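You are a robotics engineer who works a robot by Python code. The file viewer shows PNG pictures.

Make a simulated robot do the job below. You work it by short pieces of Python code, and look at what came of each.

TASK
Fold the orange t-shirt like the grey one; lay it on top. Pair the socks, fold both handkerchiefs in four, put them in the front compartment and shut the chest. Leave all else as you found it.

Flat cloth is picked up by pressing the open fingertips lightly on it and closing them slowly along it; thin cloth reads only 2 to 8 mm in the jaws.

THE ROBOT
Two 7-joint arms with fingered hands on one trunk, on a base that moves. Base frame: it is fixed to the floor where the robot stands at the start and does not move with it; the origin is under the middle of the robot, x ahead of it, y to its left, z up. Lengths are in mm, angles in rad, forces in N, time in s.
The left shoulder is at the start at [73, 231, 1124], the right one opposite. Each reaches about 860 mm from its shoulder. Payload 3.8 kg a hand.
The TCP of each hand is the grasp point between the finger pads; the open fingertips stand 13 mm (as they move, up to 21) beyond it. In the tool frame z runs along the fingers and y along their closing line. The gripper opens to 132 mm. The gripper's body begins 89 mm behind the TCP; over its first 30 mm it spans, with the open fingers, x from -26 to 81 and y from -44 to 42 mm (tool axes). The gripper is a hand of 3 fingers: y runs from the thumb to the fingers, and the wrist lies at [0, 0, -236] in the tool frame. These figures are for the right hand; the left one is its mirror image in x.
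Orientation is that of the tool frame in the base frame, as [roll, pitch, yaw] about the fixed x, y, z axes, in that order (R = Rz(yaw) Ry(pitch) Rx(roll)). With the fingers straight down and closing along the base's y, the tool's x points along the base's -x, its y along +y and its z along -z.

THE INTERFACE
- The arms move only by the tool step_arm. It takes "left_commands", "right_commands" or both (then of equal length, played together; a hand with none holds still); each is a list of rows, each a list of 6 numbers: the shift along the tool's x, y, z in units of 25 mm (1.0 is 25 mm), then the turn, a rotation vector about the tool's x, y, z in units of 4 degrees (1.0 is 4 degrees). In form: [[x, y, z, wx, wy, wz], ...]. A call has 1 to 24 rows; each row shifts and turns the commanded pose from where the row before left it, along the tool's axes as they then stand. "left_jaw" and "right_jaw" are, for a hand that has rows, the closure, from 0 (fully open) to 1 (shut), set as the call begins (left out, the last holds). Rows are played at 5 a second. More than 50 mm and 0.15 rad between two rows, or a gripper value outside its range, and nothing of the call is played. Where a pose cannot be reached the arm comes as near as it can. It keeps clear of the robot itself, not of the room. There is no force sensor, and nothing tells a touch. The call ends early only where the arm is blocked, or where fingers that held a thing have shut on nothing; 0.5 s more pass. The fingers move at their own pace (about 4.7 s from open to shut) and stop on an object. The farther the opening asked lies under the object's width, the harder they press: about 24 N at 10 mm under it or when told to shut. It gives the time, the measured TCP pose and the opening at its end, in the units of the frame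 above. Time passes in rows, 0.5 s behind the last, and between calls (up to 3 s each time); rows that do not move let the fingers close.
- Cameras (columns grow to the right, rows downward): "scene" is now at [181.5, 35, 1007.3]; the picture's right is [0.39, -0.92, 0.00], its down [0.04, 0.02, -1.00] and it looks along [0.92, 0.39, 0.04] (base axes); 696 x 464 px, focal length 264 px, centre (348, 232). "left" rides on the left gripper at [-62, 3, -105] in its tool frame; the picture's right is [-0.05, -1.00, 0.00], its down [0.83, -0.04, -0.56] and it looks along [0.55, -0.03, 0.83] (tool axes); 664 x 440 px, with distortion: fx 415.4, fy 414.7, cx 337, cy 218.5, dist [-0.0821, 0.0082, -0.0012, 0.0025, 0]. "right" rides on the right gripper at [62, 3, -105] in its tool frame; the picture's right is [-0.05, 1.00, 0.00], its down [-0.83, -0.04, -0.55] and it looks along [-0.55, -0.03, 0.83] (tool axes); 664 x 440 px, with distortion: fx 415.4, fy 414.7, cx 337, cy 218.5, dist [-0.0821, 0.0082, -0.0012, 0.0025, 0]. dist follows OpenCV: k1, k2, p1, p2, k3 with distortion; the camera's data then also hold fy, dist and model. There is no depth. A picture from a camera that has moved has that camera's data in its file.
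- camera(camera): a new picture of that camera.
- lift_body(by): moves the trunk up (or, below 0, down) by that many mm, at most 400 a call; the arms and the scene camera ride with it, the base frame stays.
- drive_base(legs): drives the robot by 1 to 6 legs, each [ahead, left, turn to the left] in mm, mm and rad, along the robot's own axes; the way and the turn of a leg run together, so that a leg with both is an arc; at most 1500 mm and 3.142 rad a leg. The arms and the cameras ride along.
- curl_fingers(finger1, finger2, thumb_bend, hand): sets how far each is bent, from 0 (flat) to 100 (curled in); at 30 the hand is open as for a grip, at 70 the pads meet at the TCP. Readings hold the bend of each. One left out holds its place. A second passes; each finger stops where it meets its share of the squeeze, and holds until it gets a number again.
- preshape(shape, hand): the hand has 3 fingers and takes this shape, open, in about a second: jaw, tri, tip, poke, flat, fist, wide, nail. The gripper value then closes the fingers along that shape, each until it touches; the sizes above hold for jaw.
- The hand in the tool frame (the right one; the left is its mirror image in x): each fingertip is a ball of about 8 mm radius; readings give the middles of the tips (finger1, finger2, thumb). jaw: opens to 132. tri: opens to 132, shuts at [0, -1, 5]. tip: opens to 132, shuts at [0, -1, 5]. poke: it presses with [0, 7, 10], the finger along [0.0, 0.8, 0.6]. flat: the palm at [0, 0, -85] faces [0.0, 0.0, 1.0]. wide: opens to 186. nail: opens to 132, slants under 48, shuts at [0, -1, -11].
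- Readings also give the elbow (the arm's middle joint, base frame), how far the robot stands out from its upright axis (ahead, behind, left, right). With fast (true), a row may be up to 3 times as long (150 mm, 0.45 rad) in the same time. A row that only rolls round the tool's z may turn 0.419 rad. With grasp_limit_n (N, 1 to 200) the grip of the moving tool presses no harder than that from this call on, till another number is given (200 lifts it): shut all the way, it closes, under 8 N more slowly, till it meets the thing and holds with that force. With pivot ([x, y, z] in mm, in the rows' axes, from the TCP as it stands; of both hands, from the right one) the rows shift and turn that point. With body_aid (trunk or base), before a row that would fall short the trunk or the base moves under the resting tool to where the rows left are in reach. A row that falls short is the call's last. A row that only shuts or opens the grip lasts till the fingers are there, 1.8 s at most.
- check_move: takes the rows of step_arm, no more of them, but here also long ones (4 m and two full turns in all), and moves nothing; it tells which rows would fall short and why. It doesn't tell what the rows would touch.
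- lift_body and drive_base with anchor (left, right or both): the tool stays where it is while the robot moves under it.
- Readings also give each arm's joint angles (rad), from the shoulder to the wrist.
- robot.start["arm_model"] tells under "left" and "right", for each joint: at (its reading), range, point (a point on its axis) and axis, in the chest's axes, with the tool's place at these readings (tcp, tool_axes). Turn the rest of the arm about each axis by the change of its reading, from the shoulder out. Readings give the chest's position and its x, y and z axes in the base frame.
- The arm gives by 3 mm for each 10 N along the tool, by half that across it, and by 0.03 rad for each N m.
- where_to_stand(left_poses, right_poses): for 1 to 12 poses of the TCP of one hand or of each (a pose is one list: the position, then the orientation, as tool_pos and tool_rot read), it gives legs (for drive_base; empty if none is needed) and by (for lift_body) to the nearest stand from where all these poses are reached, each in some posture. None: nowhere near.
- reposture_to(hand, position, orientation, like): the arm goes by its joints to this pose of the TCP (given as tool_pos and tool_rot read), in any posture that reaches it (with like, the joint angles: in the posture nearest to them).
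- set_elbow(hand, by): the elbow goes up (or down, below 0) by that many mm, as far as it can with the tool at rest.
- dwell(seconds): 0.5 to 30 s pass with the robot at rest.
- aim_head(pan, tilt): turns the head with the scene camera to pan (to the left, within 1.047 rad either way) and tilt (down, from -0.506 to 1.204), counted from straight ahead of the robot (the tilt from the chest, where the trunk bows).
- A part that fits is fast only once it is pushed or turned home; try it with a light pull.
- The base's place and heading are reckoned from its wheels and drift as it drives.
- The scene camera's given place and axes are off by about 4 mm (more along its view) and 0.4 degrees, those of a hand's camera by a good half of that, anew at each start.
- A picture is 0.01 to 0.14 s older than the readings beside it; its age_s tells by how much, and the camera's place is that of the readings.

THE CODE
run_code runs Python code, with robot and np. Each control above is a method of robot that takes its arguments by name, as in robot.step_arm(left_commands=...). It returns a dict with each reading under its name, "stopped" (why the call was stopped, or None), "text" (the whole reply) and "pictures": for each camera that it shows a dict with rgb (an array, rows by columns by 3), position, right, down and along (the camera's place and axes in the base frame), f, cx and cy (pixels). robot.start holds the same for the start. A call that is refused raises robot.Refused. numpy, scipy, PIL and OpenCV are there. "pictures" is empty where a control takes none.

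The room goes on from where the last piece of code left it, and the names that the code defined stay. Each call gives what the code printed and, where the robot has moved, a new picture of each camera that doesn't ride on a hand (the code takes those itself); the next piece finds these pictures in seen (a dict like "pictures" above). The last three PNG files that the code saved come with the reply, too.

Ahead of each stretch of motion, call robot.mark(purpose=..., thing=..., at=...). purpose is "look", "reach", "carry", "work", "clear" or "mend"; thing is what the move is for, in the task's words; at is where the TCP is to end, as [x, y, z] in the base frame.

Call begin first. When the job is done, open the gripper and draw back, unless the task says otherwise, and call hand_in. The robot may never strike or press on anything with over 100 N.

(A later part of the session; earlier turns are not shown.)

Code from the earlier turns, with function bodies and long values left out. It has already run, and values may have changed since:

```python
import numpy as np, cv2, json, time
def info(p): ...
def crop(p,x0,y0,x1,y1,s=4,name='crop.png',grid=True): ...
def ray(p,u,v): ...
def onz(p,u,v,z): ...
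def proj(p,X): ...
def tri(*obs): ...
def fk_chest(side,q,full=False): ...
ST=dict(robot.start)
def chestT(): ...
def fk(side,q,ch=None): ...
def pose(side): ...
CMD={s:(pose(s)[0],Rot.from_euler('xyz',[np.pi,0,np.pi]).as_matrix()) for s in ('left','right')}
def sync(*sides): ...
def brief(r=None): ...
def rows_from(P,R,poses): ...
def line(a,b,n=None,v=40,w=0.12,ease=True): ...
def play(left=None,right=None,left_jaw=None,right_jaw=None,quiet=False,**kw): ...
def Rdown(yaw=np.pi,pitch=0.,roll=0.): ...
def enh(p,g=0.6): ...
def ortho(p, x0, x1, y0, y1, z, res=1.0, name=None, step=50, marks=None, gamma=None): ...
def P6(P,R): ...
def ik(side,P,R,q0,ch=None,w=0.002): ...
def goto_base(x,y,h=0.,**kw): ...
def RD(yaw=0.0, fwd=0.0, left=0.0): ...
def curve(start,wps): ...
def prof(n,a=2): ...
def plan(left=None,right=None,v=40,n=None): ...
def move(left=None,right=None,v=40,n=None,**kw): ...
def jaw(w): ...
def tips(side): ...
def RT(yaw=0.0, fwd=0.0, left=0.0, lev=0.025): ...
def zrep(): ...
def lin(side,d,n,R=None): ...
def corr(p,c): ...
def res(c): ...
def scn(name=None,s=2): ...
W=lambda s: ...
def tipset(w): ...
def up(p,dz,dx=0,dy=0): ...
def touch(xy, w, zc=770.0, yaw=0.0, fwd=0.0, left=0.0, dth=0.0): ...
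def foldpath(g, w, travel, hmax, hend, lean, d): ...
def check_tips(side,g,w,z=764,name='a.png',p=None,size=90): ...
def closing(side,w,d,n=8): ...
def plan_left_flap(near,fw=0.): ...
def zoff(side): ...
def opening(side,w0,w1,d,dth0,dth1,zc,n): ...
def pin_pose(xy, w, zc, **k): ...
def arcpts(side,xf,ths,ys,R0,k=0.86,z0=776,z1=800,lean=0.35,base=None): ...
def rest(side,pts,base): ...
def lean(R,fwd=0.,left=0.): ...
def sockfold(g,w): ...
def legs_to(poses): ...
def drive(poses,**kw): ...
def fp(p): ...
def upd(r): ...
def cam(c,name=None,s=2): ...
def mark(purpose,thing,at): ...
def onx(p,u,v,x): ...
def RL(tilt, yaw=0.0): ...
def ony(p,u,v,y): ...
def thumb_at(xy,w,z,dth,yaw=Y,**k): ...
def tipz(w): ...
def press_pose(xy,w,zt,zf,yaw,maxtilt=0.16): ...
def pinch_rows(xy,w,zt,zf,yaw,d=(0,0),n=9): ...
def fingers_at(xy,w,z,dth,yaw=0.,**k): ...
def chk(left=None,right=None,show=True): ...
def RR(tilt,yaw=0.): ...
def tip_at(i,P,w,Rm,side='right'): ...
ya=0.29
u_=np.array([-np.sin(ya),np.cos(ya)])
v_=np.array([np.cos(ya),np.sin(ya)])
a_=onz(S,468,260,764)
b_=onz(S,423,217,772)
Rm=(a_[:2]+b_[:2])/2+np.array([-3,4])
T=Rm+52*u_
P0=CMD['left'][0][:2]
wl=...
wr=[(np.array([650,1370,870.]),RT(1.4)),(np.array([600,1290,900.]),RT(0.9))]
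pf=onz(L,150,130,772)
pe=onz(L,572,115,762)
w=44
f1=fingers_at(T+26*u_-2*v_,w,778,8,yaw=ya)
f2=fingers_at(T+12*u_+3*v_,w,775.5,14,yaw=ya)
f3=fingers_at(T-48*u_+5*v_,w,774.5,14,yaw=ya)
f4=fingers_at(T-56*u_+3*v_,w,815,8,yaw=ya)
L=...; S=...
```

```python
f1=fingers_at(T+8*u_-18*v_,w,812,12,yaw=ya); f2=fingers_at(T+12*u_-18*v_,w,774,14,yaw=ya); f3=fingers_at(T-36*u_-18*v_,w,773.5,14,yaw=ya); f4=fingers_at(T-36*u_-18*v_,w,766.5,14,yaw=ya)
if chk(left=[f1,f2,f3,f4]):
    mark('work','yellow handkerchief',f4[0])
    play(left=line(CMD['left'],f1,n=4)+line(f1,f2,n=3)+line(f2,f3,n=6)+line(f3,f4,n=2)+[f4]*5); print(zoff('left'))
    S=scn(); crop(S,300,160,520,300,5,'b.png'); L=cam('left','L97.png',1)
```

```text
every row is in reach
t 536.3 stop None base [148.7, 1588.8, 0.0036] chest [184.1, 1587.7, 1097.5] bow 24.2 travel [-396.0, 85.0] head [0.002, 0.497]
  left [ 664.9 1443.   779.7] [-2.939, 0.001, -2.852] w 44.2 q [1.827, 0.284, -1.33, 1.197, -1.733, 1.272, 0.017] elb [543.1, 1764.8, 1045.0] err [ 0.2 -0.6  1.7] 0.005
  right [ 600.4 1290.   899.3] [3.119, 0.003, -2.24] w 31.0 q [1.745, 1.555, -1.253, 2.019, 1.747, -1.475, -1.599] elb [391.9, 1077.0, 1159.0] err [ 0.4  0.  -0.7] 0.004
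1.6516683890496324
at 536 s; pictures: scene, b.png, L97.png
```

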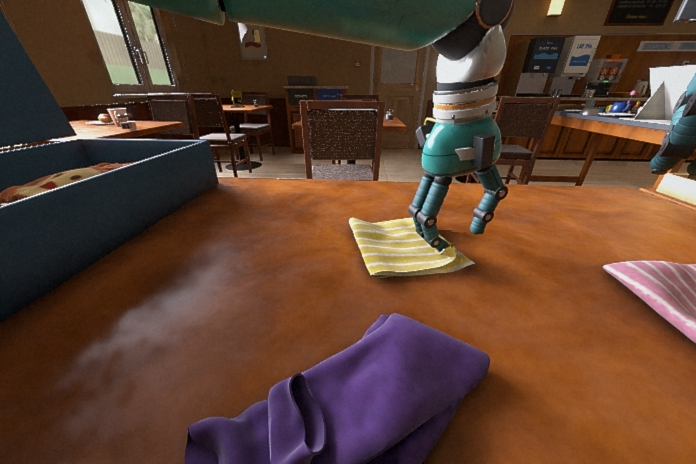

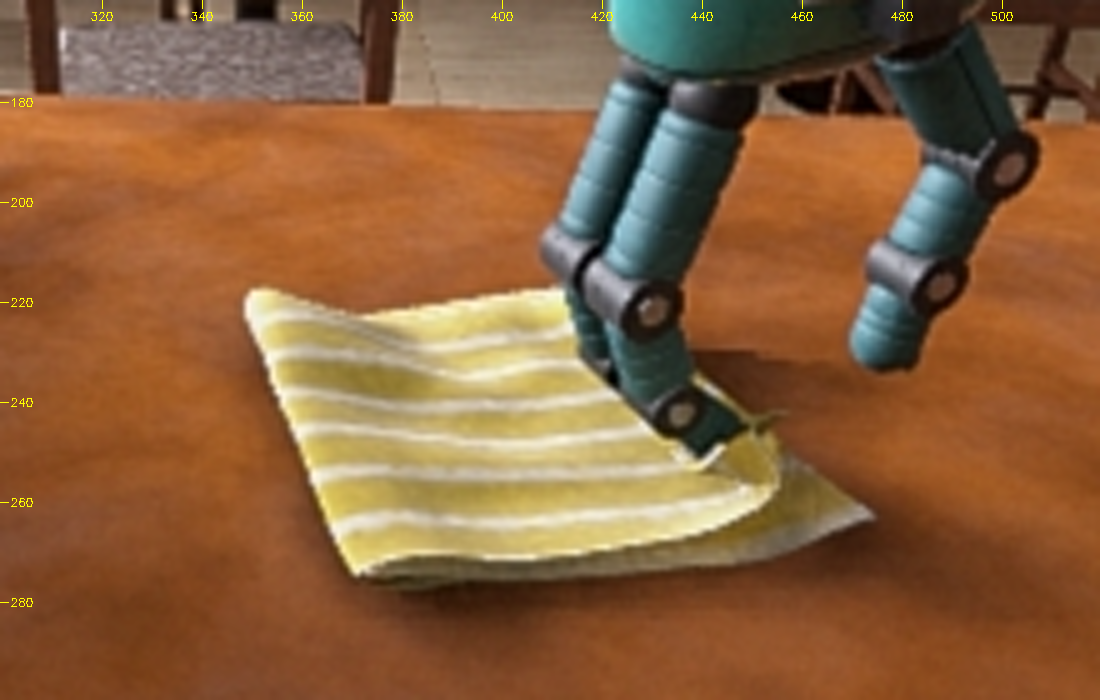

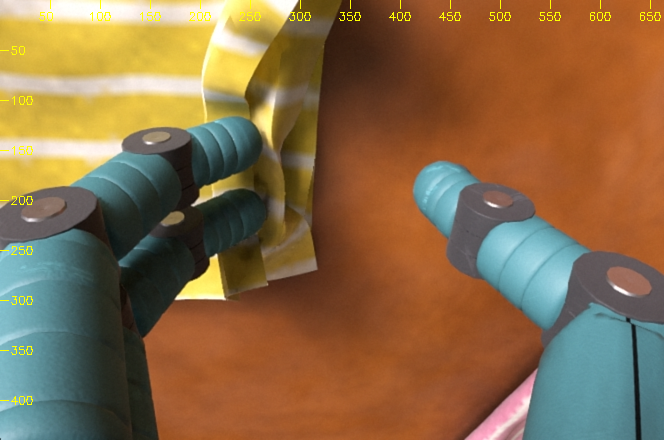

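```python
f5=fingers_at(T-34*u_-10*v_,w,800,12,yaw=ya); f6=fingers_at(T-5*u_+35*v_,w,815,12,yaw=ya)
if chk(left=[f5,f6]):
    mark('mend','yellow handkerchief',f6[0])
    move(left=[f5,f6],v=20)
    S=scn(); crop(S,300,160,520,300,5,'b.png'); L=cam('left','L98.png',2); ortho(L,580,780,1400,1620,770,0.25,'a.png',step=20)
```

```text
every row is in reach
t 538.3 stop None base [148.7, 1588.8, 0.0036] chest [184.3, 1587.6, 1097.5] bow 24.2 travel [-396.0, 85.0] head [0.002, 0.497]
  left [ 707.3 1487.1  826.1] [-2.964, 0.0, -2.854] w 44.5 q [1.881, 0.377, -1.278, 1.148, -1.648, 1.361, -0.122] elb [551.1, 1788.9, 1071.9] err [ 0.5 -1.   0.5] 0.005
  right [ 600.6 1289.9  899.3] [3.119, 0.003, -2.24] w 31.0 q [1.745, 1.555, -1.253, 2.019, 1.747, -1.475, -1.599] elb [391.9, 1077.0, 1159.0] err [ 0.6 -0.1 -0.7] 0.004
at 538 s; pictures: scene, b.png, L98.png, a.png
```

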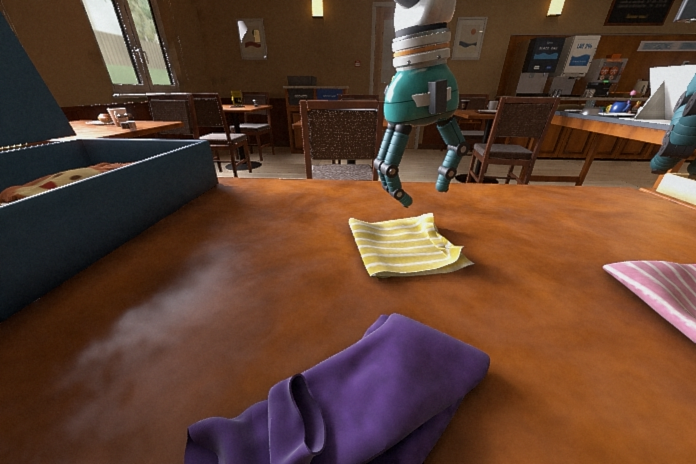

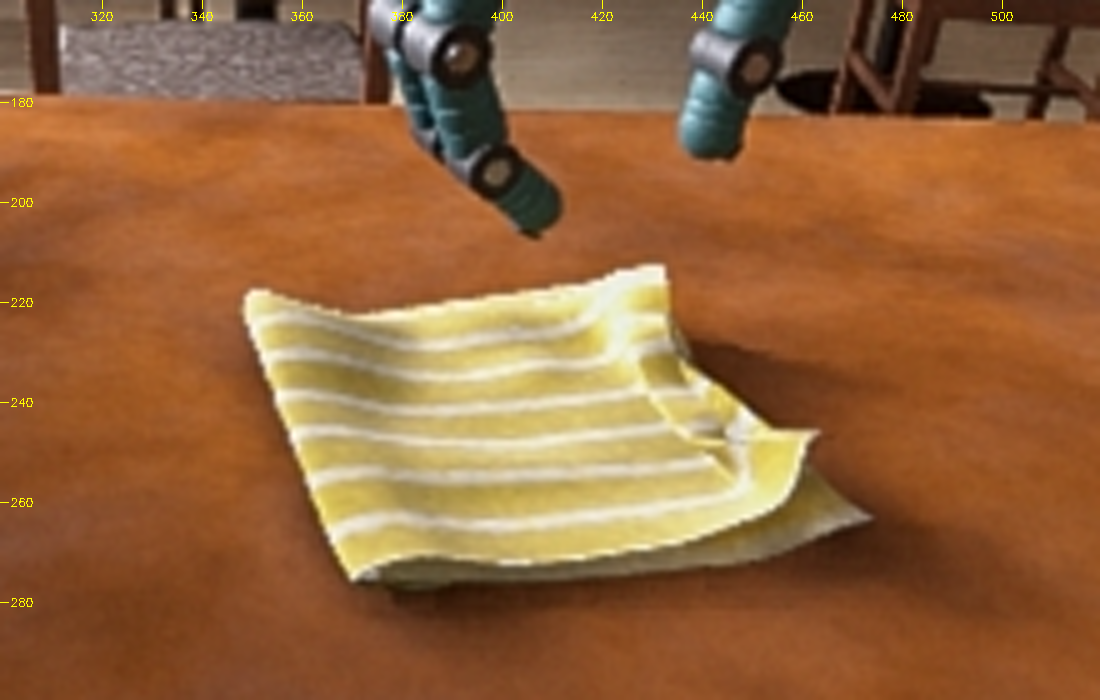

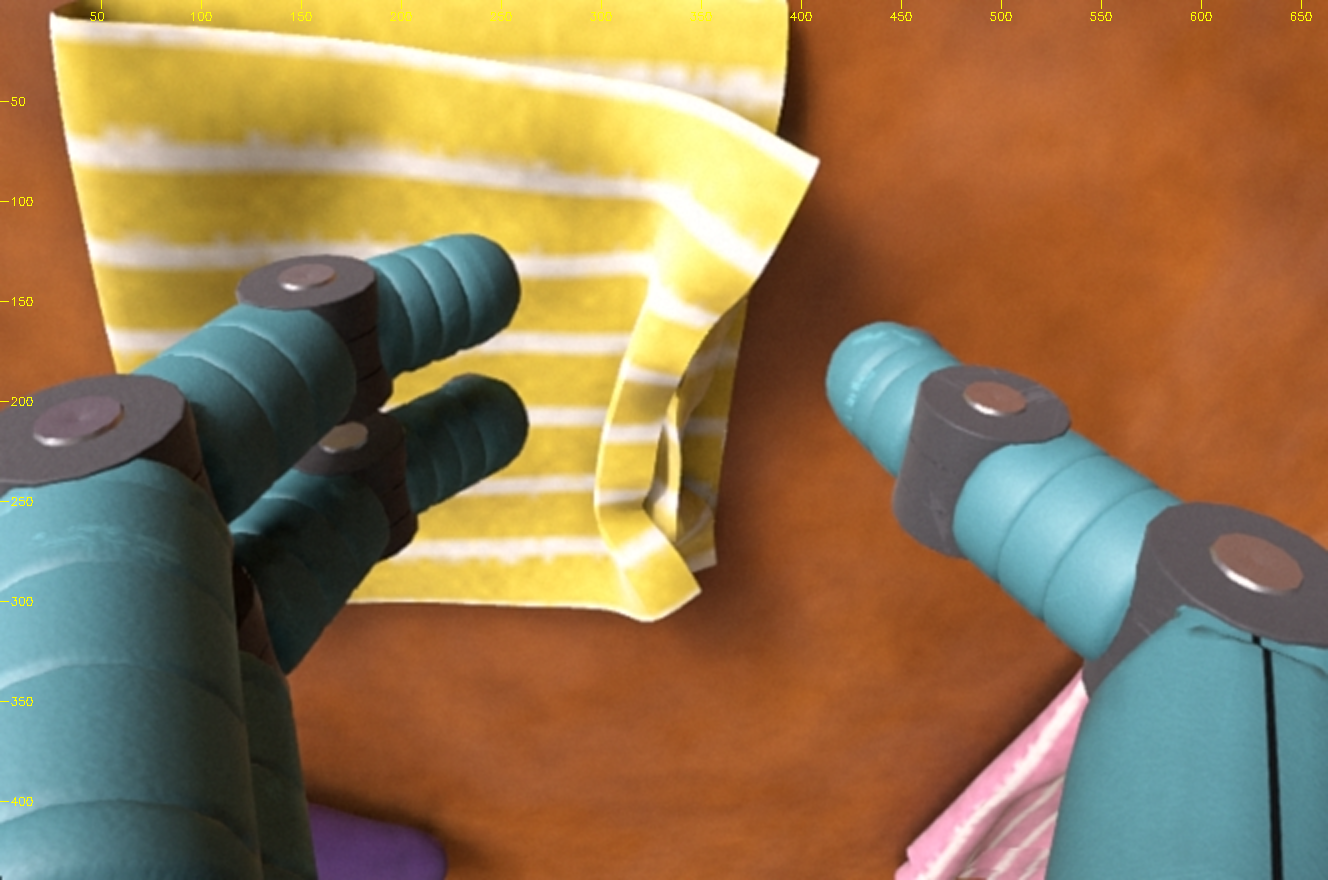

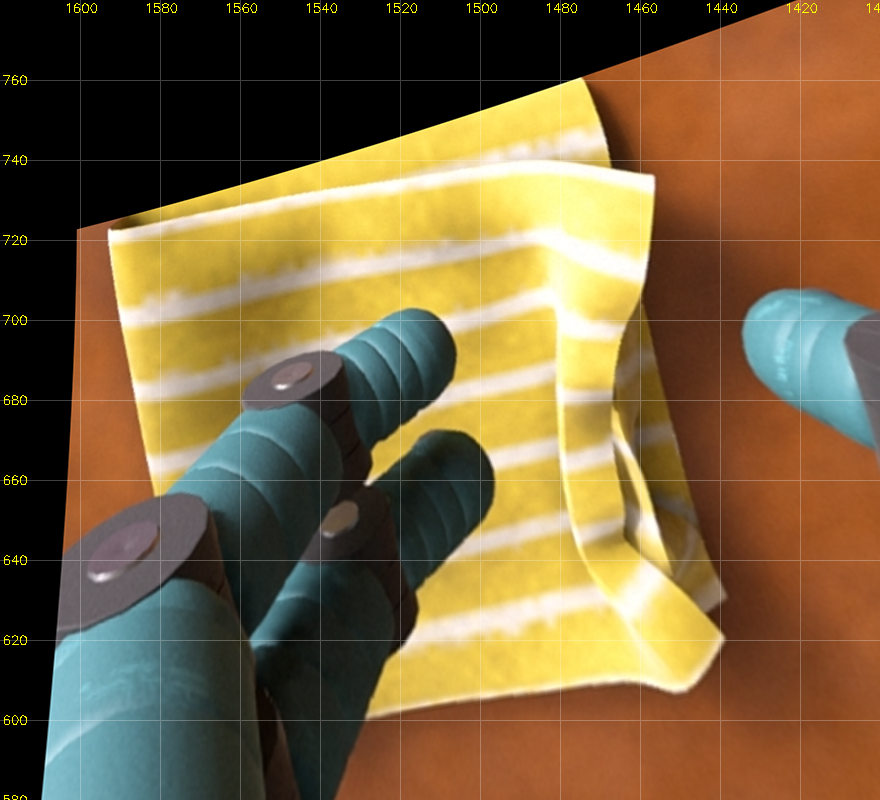

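```python
print('pink spine',onz(S,604,267,775))
yl=0.18; ul=np.array([-np.sin(yl),np.cos(yl)]); w=34
cl=np.array([655,1582.])+(13-25)*ul
gl=press_pose(cl,w,768.5,764.5,yl)
cr=np.array([528,1294.-12]); gr=press_pose(cr,w,771.5,767.5,0.0)
if chk(left=[up(gl,55),gl],right=[up(gr,60),gr]):
    mark('reach','handkerchiefs',gl[0])
    move(left=[up(gl,55)],right=[up(gr,60)],left_jaw=jaw(w),right_jaw=jaw(w))
    L=check_tips('left',gl,w,770,'a.png'); R=check_tips('right',gr,w,770,'b.png'); S=scn('S99.png')
```

```text
pink spine [ 603.04 1297.4   775.  ]
every row is in reach
t 540.8 stop None base [148.7, 1588.8, 0.0036] chest [184.8, 1587.5, 1096.6] bow 24.4 travel [-396.0, 85.0] head [0.002, 0.497]
  left [ 657.5 1569.1  826.8] [-3.086, 0.004, -2.964] w 33.6 q [1.85, 0.606, -1.309, 1.527, -1.635, 1.466, -0.075] elb [551.1, 1862.1, 1079.0] err [ 0.4 -1.3  0.8] 0.007
  right [ 529.1 1281.9  832.7] [-3.091, 0.004, 3.138] w 34.6 q [1.649, 1.656, -1.379, 2.314, 1.536, -1.323, -0.503] elb [362.1, 1060.1, 1154.1] err [ 1.1 -0.3 -1.3] 0.006
at 541 s; pictures: scene, a.png, b.png, S99.png
```

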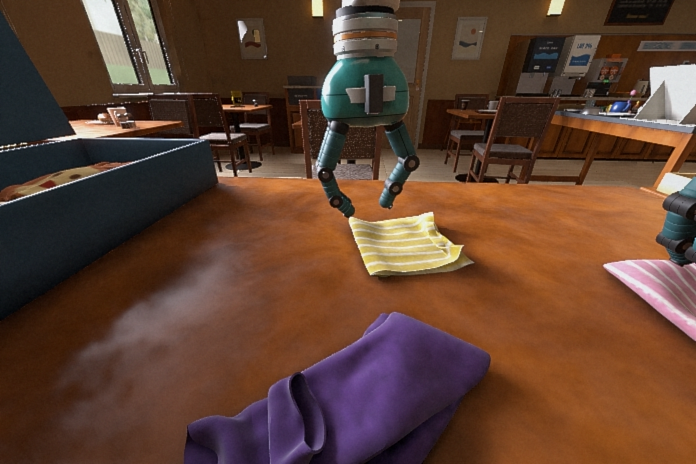

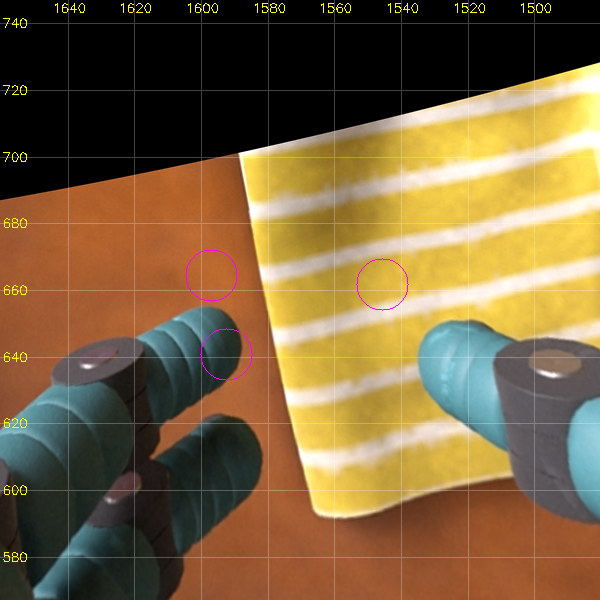

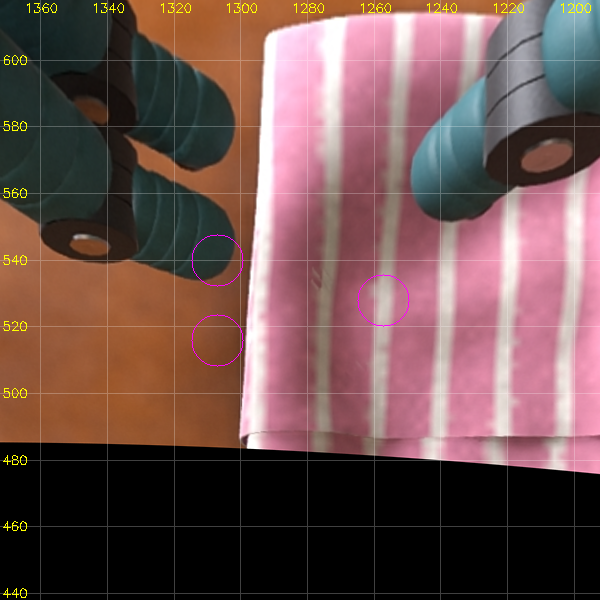

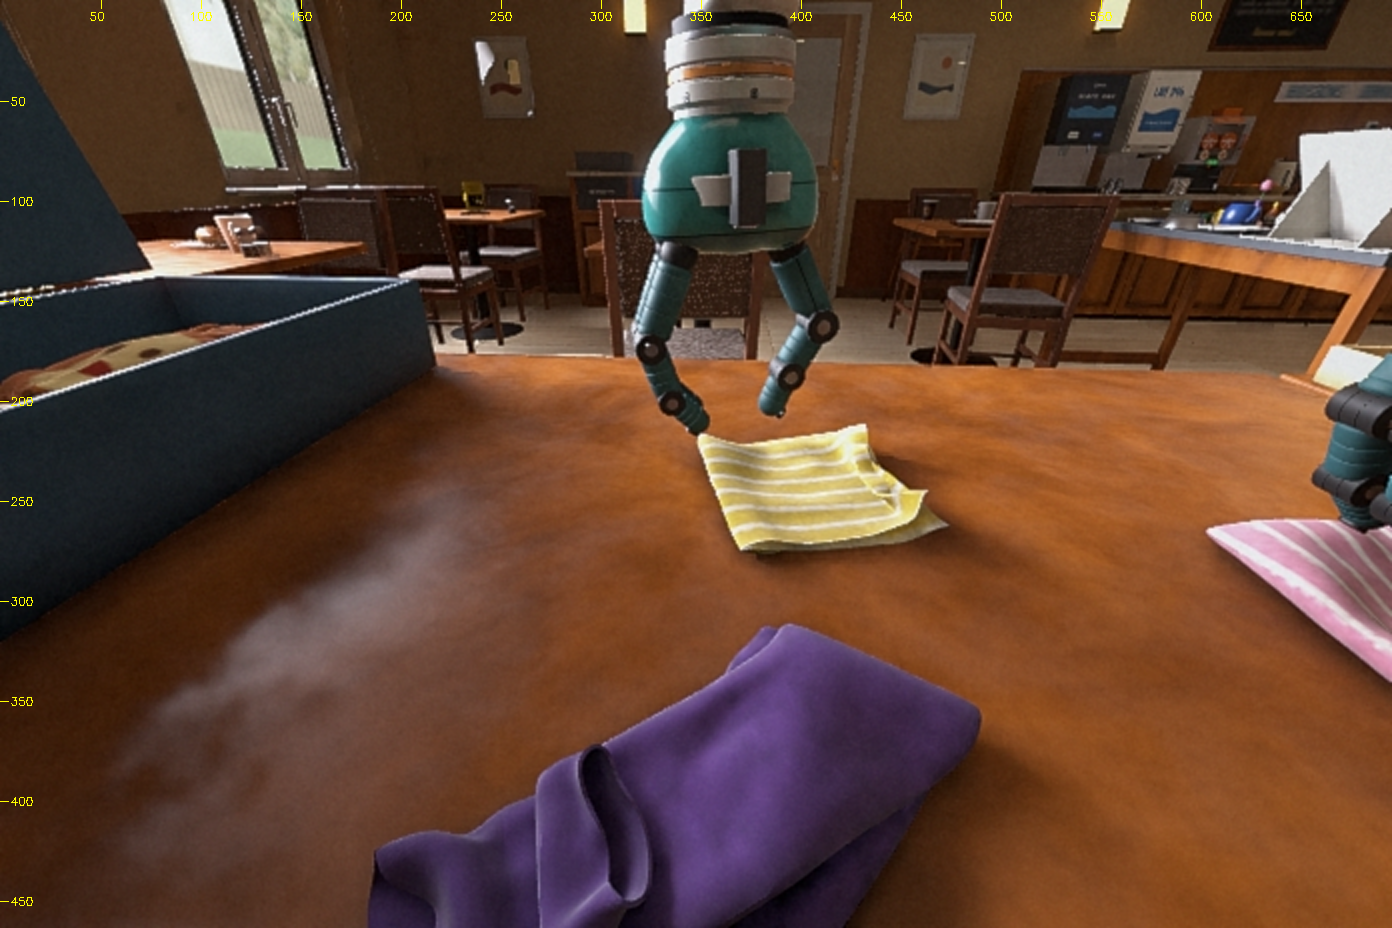

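```python
cl=cl+np.array([3,-1.]); cr=np.array([538,1285.])
gl=press_pose(cl,w,768.3,765.0,yl); gr=press_pose(cr,w,771.0,767.7,0.0)
move(left=[gl],right=[gr],v=15,quiet=True); zl,zr=zoff('left'),zoff('right'); print(zl,zr)
zfl=765+zl-2.0; zfr=767.7+zr-2.0
if zl<0.7: zfl-=1.5
if zr<0.7: zfr-=1.5
a=pinch_rows(cl,w,zfl+3.2,zfl,yl,d=-ul*0.7,n=10); b=pinch_rows(cr,w,zfr+3.2,zfr,0.0,d=(0,-0.7),n=10)
play(left=a,right=b,left_jaw=1.0,right_jaw=1.0,quiet=True); print(zoff('left'),zoff('right'))
mark('carry','handkerchiefs',[560,2070,800])
wl=[(CMD['left'][0]+np.array([3,-15,55.]),RT(yl))]; wr=[(CMD['right'][0]+np.array([0,-15,55.]),RT(0))]
move(left=wl,right=wr,v=18)
L=cam('left','L100.png',1); R=cam('right','R100.png',1); S=scn('S100.png')
```

```text
1.1029480815865327 0.30294808158657816
4.197591926831365 4.697591926831365
t 546.6 stop None base [148.7, 1588.8, 0.0036] chest [184.9, 1587.5, 1096.4] bow 24.4 travel [-396.0, 85.0] head [0.002, 0.497]
  left [ 665.6 1541.6  824.2] [3.114, 0.002, -2.964] w 0.0 q [1.901, 0.457, -1.335, 1.337, -1.627, 1.532, -0.11] elb [553.9, 1811.1, 1081.2] err [ 0.4 -1.3  0.6] 0.004
  right [ 539.4 1259.1  822.9] [3.116, 0.007, 3.14] w 1.0 q [1.566, 1.728, -1.354, 2.236, 1.59, -1.213, -0.675] elb [338.9, 1051.7, 1157.0] err [ 1.4  0.6 -1.1] 0.007
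at 547 s; pictures: scene, L100.png, R100.png, S100.png
```

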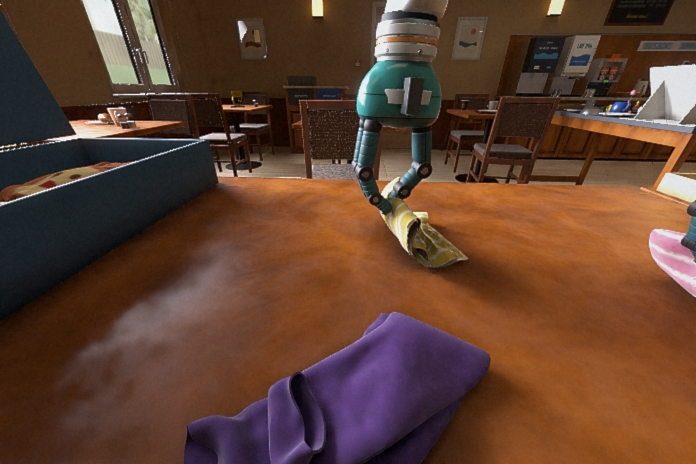

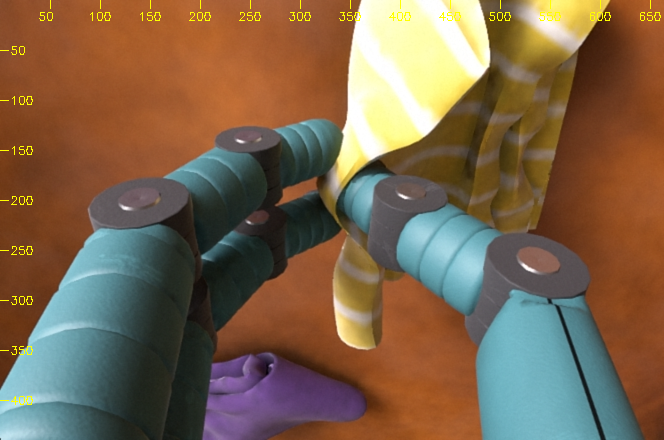

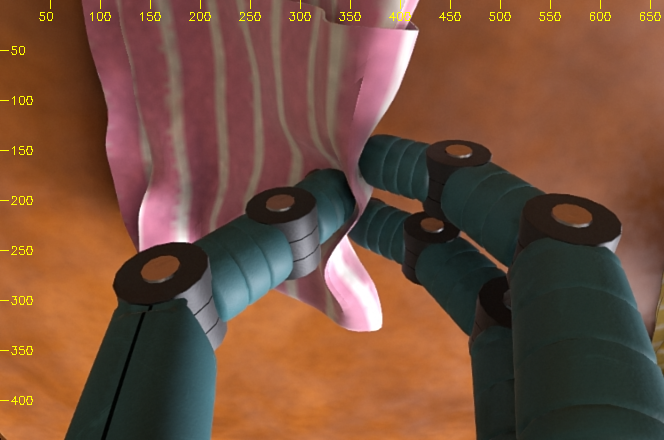

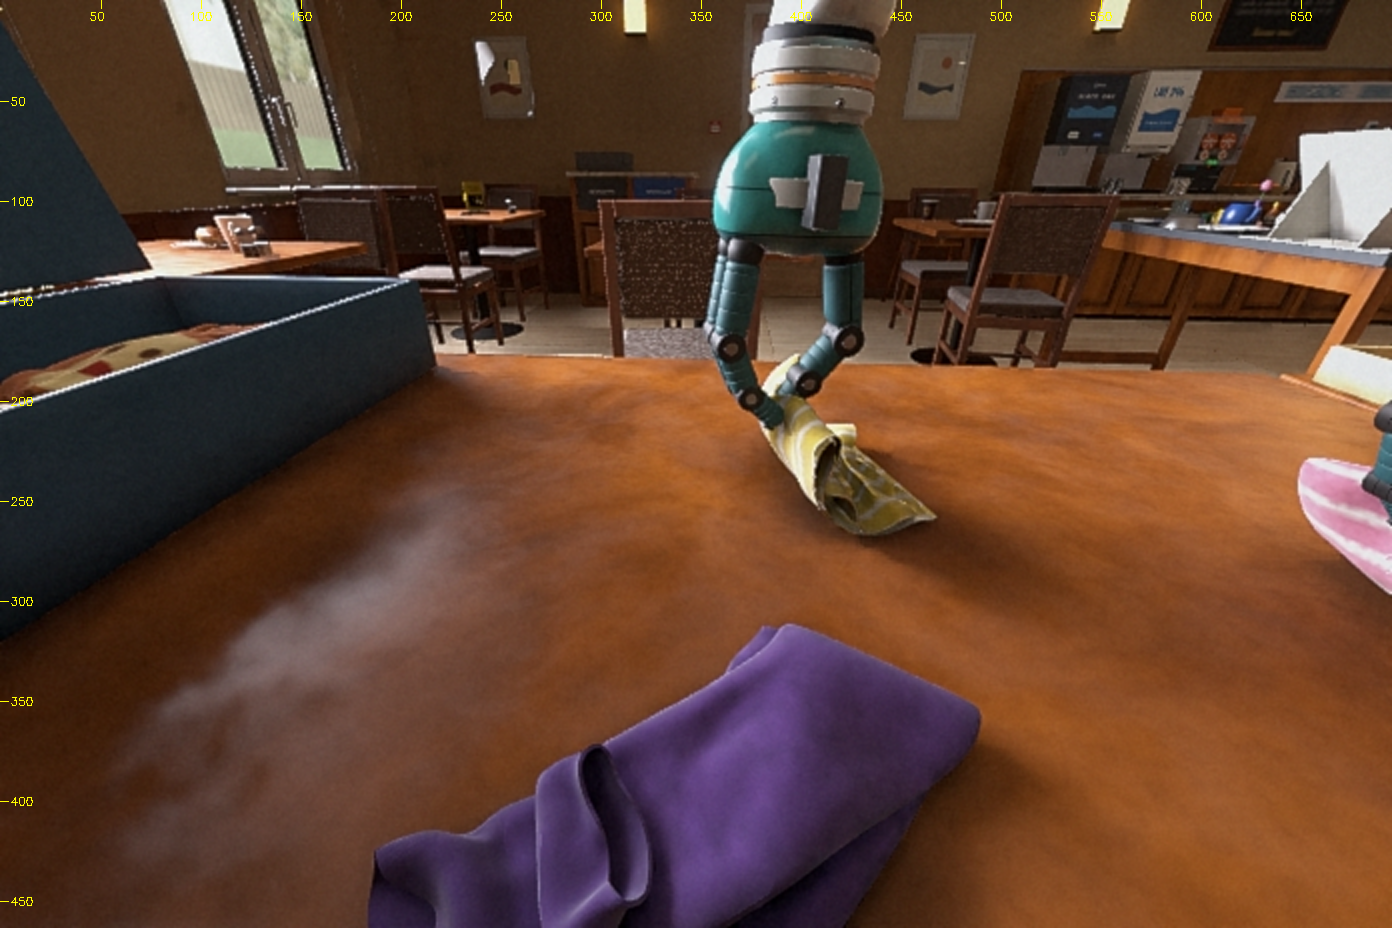

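```python
wl=[(np.array([665,1545,900.]),RT(0.05)),(np.array([640,1570,1010.]),RT(-0.6))]
wr=[(np.array([545,1275,900.]),RT(-0.05)),(np.array([580,1330,1010.]),RT(-0.6))]
if chk(left=wl,right=wr):
    move(left=wl,right=wr,v=25,quiet=True)
    goto_base(95,1745,0.6)
    S=scn('S101.png'); L=cam('left','L101.png',1); R=cam('right','R101.png',1)
```

```text
every row is in reach
t 552.4 stop None base [94.0, 1743.5, 0.5996] chest [124.1, 1764.7, 1098.4] bow 24.1 travel [-398.0, 84.0] head [0.002, 0.497]
  left [ 512.3 2005.5 1010. ] [3.115, -0.002, 3.135] w 0.0 q [2.169, 0.63, -1.213, 1.464, -1.368, 1.756, -0.836] elb [278.0, 2176.2, 1190.9] err [0. 0. 0.] 0.0
  right [ 596.8 1774.1 1009.1] [3.112, 0.003, 3.137] w 1.0 q [1.995, 1.539, -1.178, 2.053, 1.927, -1.669, 0.042] elb [579.9, 1472.1, 1197.1] err [0. 0. 0.] 0.0
at 553 s; pictures: scene, S101.png, L101.png, R101.png
```

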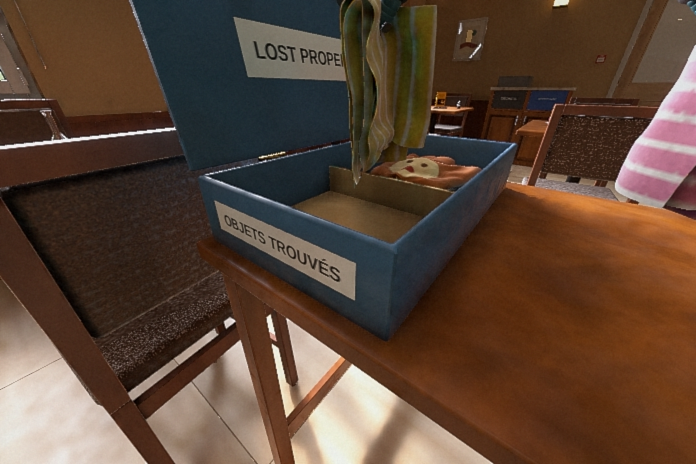

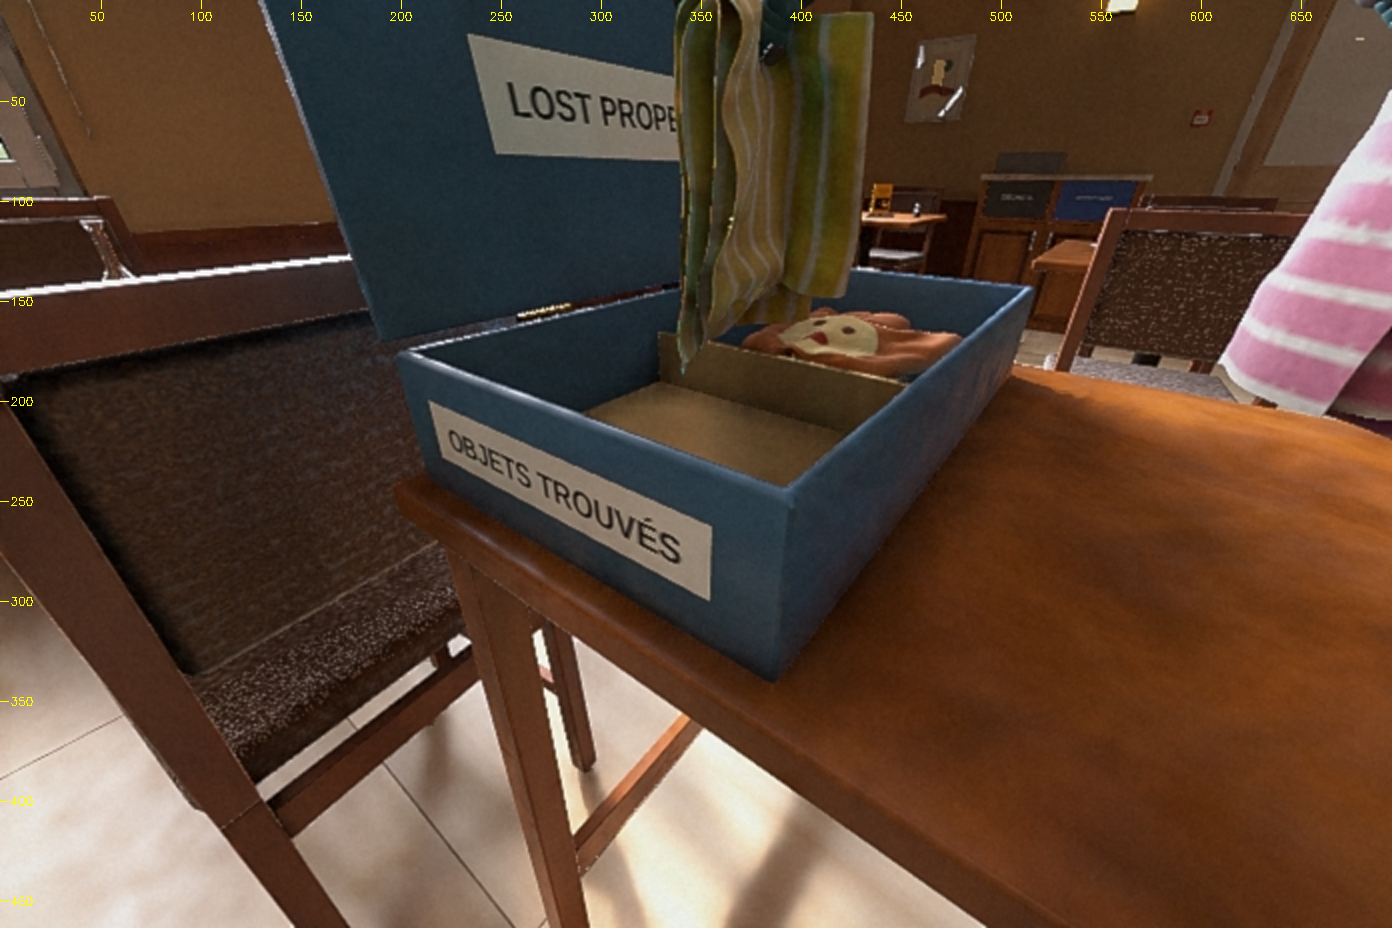

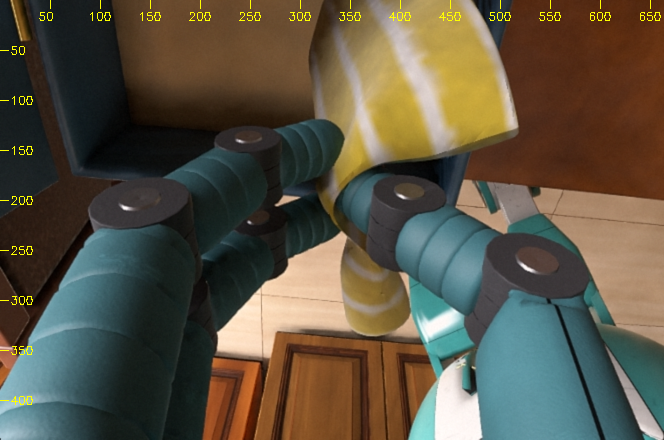

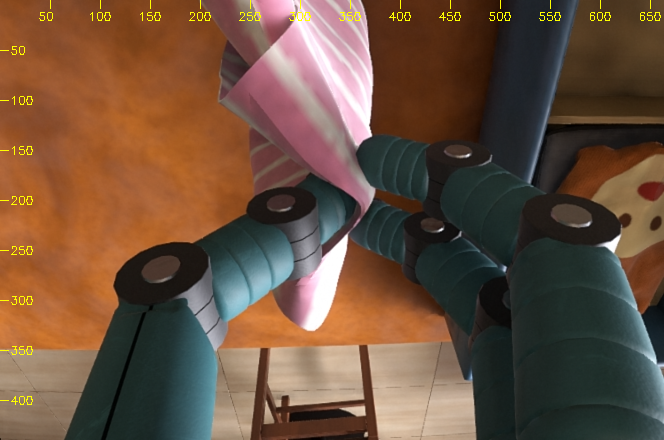

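```python
np.set_printoptions(precision=1,suppress=True)
print('NR top',onz(S,395,243,853),'bot',onz(S,388,340,760))
print('NL top',onz(S,200,177,853),'FR top',onz(S,516,143,853), onz(S,505,183,760))
print('div',onz(S,330,166,820),onz(S,452,191,820),onz(S,331,190,768))
print('L cam: floor corner',onz(L,131,124,768),'rim inner NL',onz(L,80,172,853))
print('R cam div',onz(R,560,115,820),onz(R,660,112,820))
print('yellow low',ony(S,341,186,2005),ony(S,420,148,1995), ony(S,435,8,1995))
print('lid',ony(S,190,170,2215),ony(S,131,0,2250))
ortho(S,380,720,1880,2240,853,0.45,'a.png',gamma=0.7); crop(S,560,0,696,230,4,'b.png')
print(pose('left'),ST['left_elbow'])
```

```text
NR top [ 420.7 1926.5  853. ] bot [ 413.5 1920.2  760. ]
NL top [ 423.6 2199.3  853. ] FR top [ 952.  1901.8  853. ] [ 969.4 1900.8  760. ]
div [ 663.4 2181.6  820. ] [ 659.3 1946.9  820. ] [ 670.7 2186.4  768. ]
L cam: floor corner [ 433.7 2196.1  768. ] rim inner NL [ 428.9 2198.4  853. ]
R cam div [ 649.8 1945.9  820. ] [ 650.8 2028.5  820. ]
yellow low [ 460.3 2005.   870.2] [ 632.8 1995.   880.5] [ 621.1 1995.  1030.7]
lid [ 421.  2215.   859.9] [ 425.6 2250.  1031.8]
(array([ 512.3, 2005.5, 1010. ]), array([[-1.,  0., -0.],
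       [ 0.,  1.,  0.],
       [ 0.,  0., -1.]])) [278.0, 2176.2, 1190.9]
at 553 s; pictures: a.png, b.png
```

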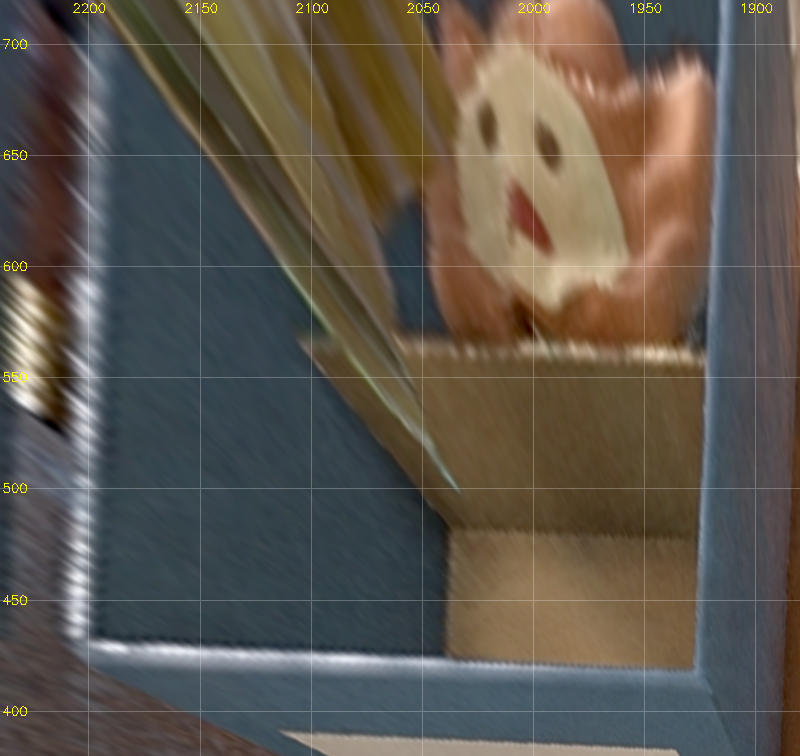

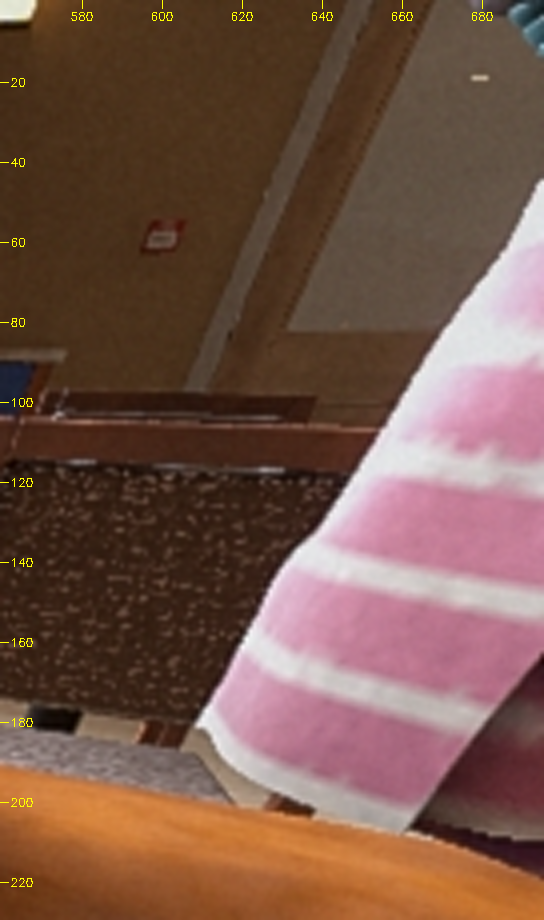

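```python
def lid_clear(E,W,P=None):
    pts=[np.array(E)+(np.array(W)-np.array(E))*t for t in np.linspace(0,1,25)]
    G=np.array([[x,2208+0.2*(z-858),z] for x in np.linspace(420,950,54) for z in np.linspace(858,1150,30)])
    return min(np.linalg.norm(G-p,axis=1).min() for p in pts)
path=[(503,1962,950.,0.0),(503,1958,912.,-0.05),(503,1975,900.,-0.1),(503,2012,882.,-0.12),(503,2048,846.,-0.15),(503,2072,805.,-0.15),(503,2079,789.,-0.15)]
wl=[(np.array([x,y,z]),RT(-0.02,0,l)) for x,y,z,l in path]
q=np.array(ST['left_joint angles'])
for P,Rm in wl:
    q,e1,e2=ik('left',P,Rm,q); _,_,pts=fk('left',q); W=P-236*Rm[:,2]; print(P,pts[3].round(),round(lid_clear(pts[3],W)),round(e1,1))
if chk(left=wl):
    mark('carry','yellow handkerchief',wl[-1][0])
    move(left=wl[:4],v=18)
    P,Rm=pose('left'); print('clear',lid_clear(ST['left_elbow'],P-236*Rm[:,2]))
    S=scn(); crop(S,190,20,540,340,3,'a.png'); L=cam('left','L102.png',1)
```

```text
[ 503. 1962.  950.] [ 292. 2167. 1161.] 161 0.0
[ 503. 1958.  912.] [ 291. 2175. 1136.] 153 0.0
[ 503. 1975.  900.] [ 279. 2191. 1124.] 145 0.0
[ 503. 2012.  882.] [ 262. 2211. 1113.] 131 0.0
[ 503. 2048.  846.] [ 244. 2227. 1092.] 109 0.0
[ 503. 2072.  805.] [ 236. 2232. 1071.] 93 0.0
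[ 503. 2079.  789.] [ 234. 2233. 1063.] 88 0.0
every row is in reach
t 557.6 stop None base [93.9, 1743.6, 0.5996] chest [124.1, 1764.5, 1098.4] bow 24.1 travel [-398.0, 84.0] head [0.002, 0.497]
  left [ 502.8 2012.1  881.6] [-3.046, 0.004, 3.124] w 0.0 q [1.911, 0.682, -1.264, 1.597, -1.487, 1.522, -0.859] elb [260.9, 2210.9, 1110.9] err [-0.2  0.1 -0.4] 0.003
  right [ 596.9 1774.  1009.1] [3.112, 0.003, 3.139] w 1.0 q [1.995, 1.539, -1.178, 2.053, 1.927, -1.669, 0.042] elb [579.9, 1472.1, 1197.1] err [ 0.1 -0.1  0. ] 0.002
clear 131.00210191492863
at 558 s; pictures: scene, a.png, L102.png
```

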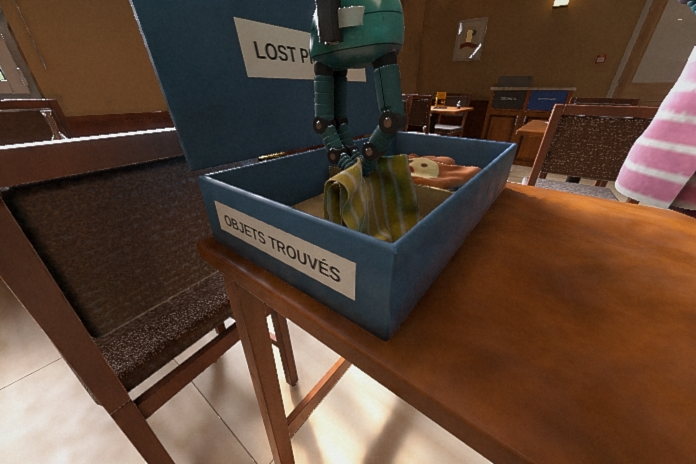

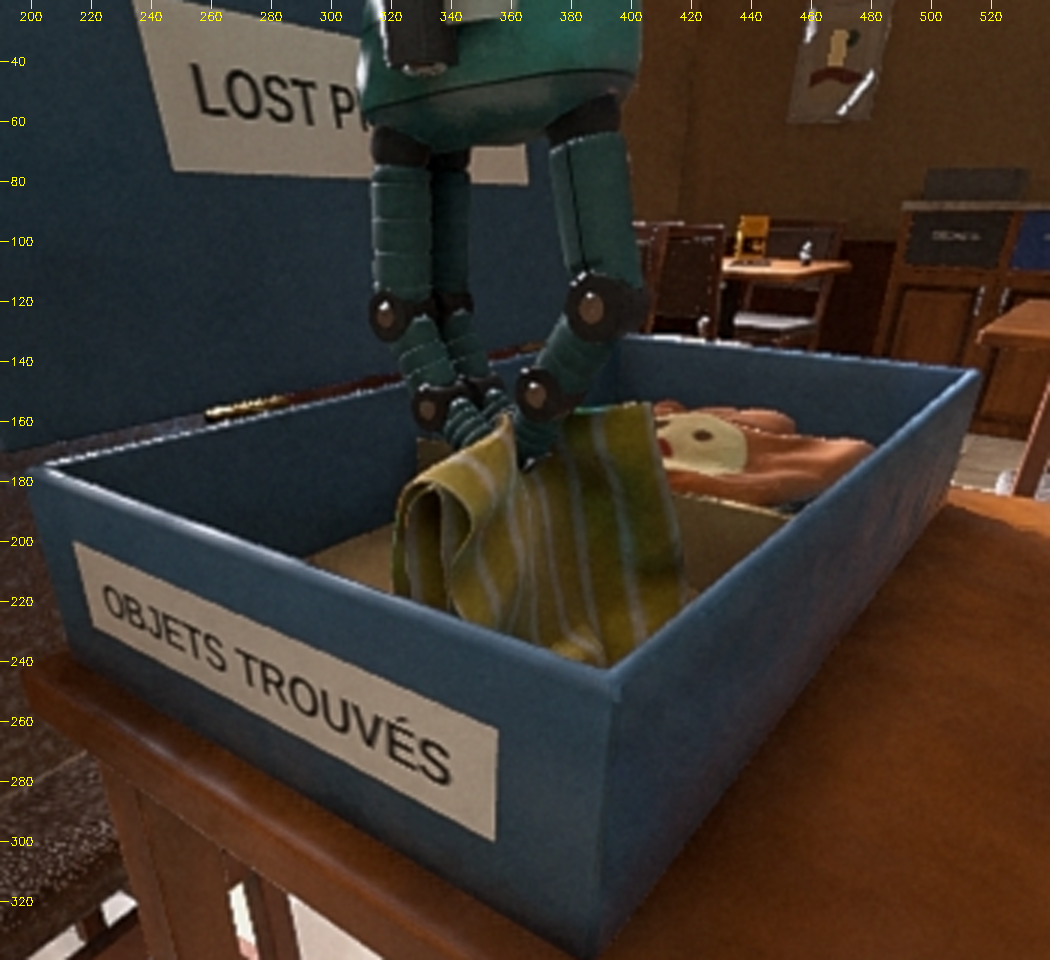

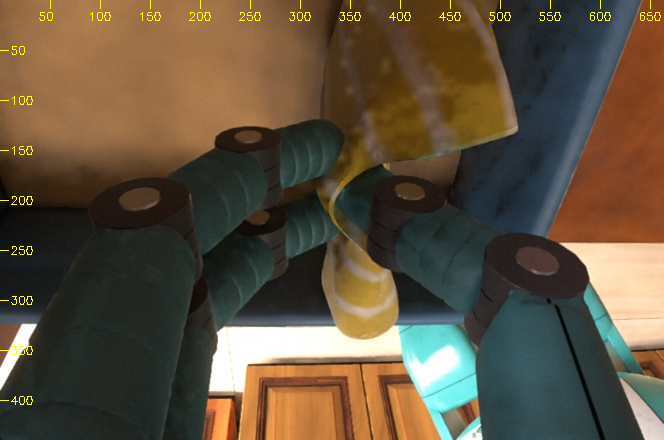

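```python
path=[(503,2052,858.,-0.12),(503,2082,818.,-0.12),(503,2095,791.,-0.12)]
wl=[(np.array([x,y,z]),RT(-0.02,0,l)) for x,y,z,l in path]
if chk(left=wl):
    move(left=wl,v=16)
    P,Rm=pose('left'); print('clear',lid_clear(ST['left_elbow'],P-236*Rm[:,2]))
    S=scn(); crop(S,190,60,540,300,3,'a.png'); L=cam('left','L103.png',2)
```

```text
every row is in reach
t 561.0 stop None base [93.9, 1743.6, 0.5996] chest [124.1, 1764.4, 1098.4] bow 24.1 travel [-398.0, 84.0] head [0.002, 0.497]
  left [ 503.3 2094.9  791. ] [-3.047, 0.006, 3.126] w 0.0 q [1.742, 0.756, -1.318, 1.484, -1.588, 1.401, -1.089] elb [230.0, 2235.8, 1064.3] err [ 0.3 -0.1  0. ] 0.005
  right [ 596.8 1774.  1009.1] [3.112, 0.003, 3.139] w 1.0 q [1.995, 1.539, -1.178, 2.053, 1.927, -1.669, 0.042] elb [579.9, 1472.1, 1197.1] err [ 0.  -0.1  0. ] 0.002
clear 82.77986924621678
at 561 s; pictures: scene, a.png, L103.png
```

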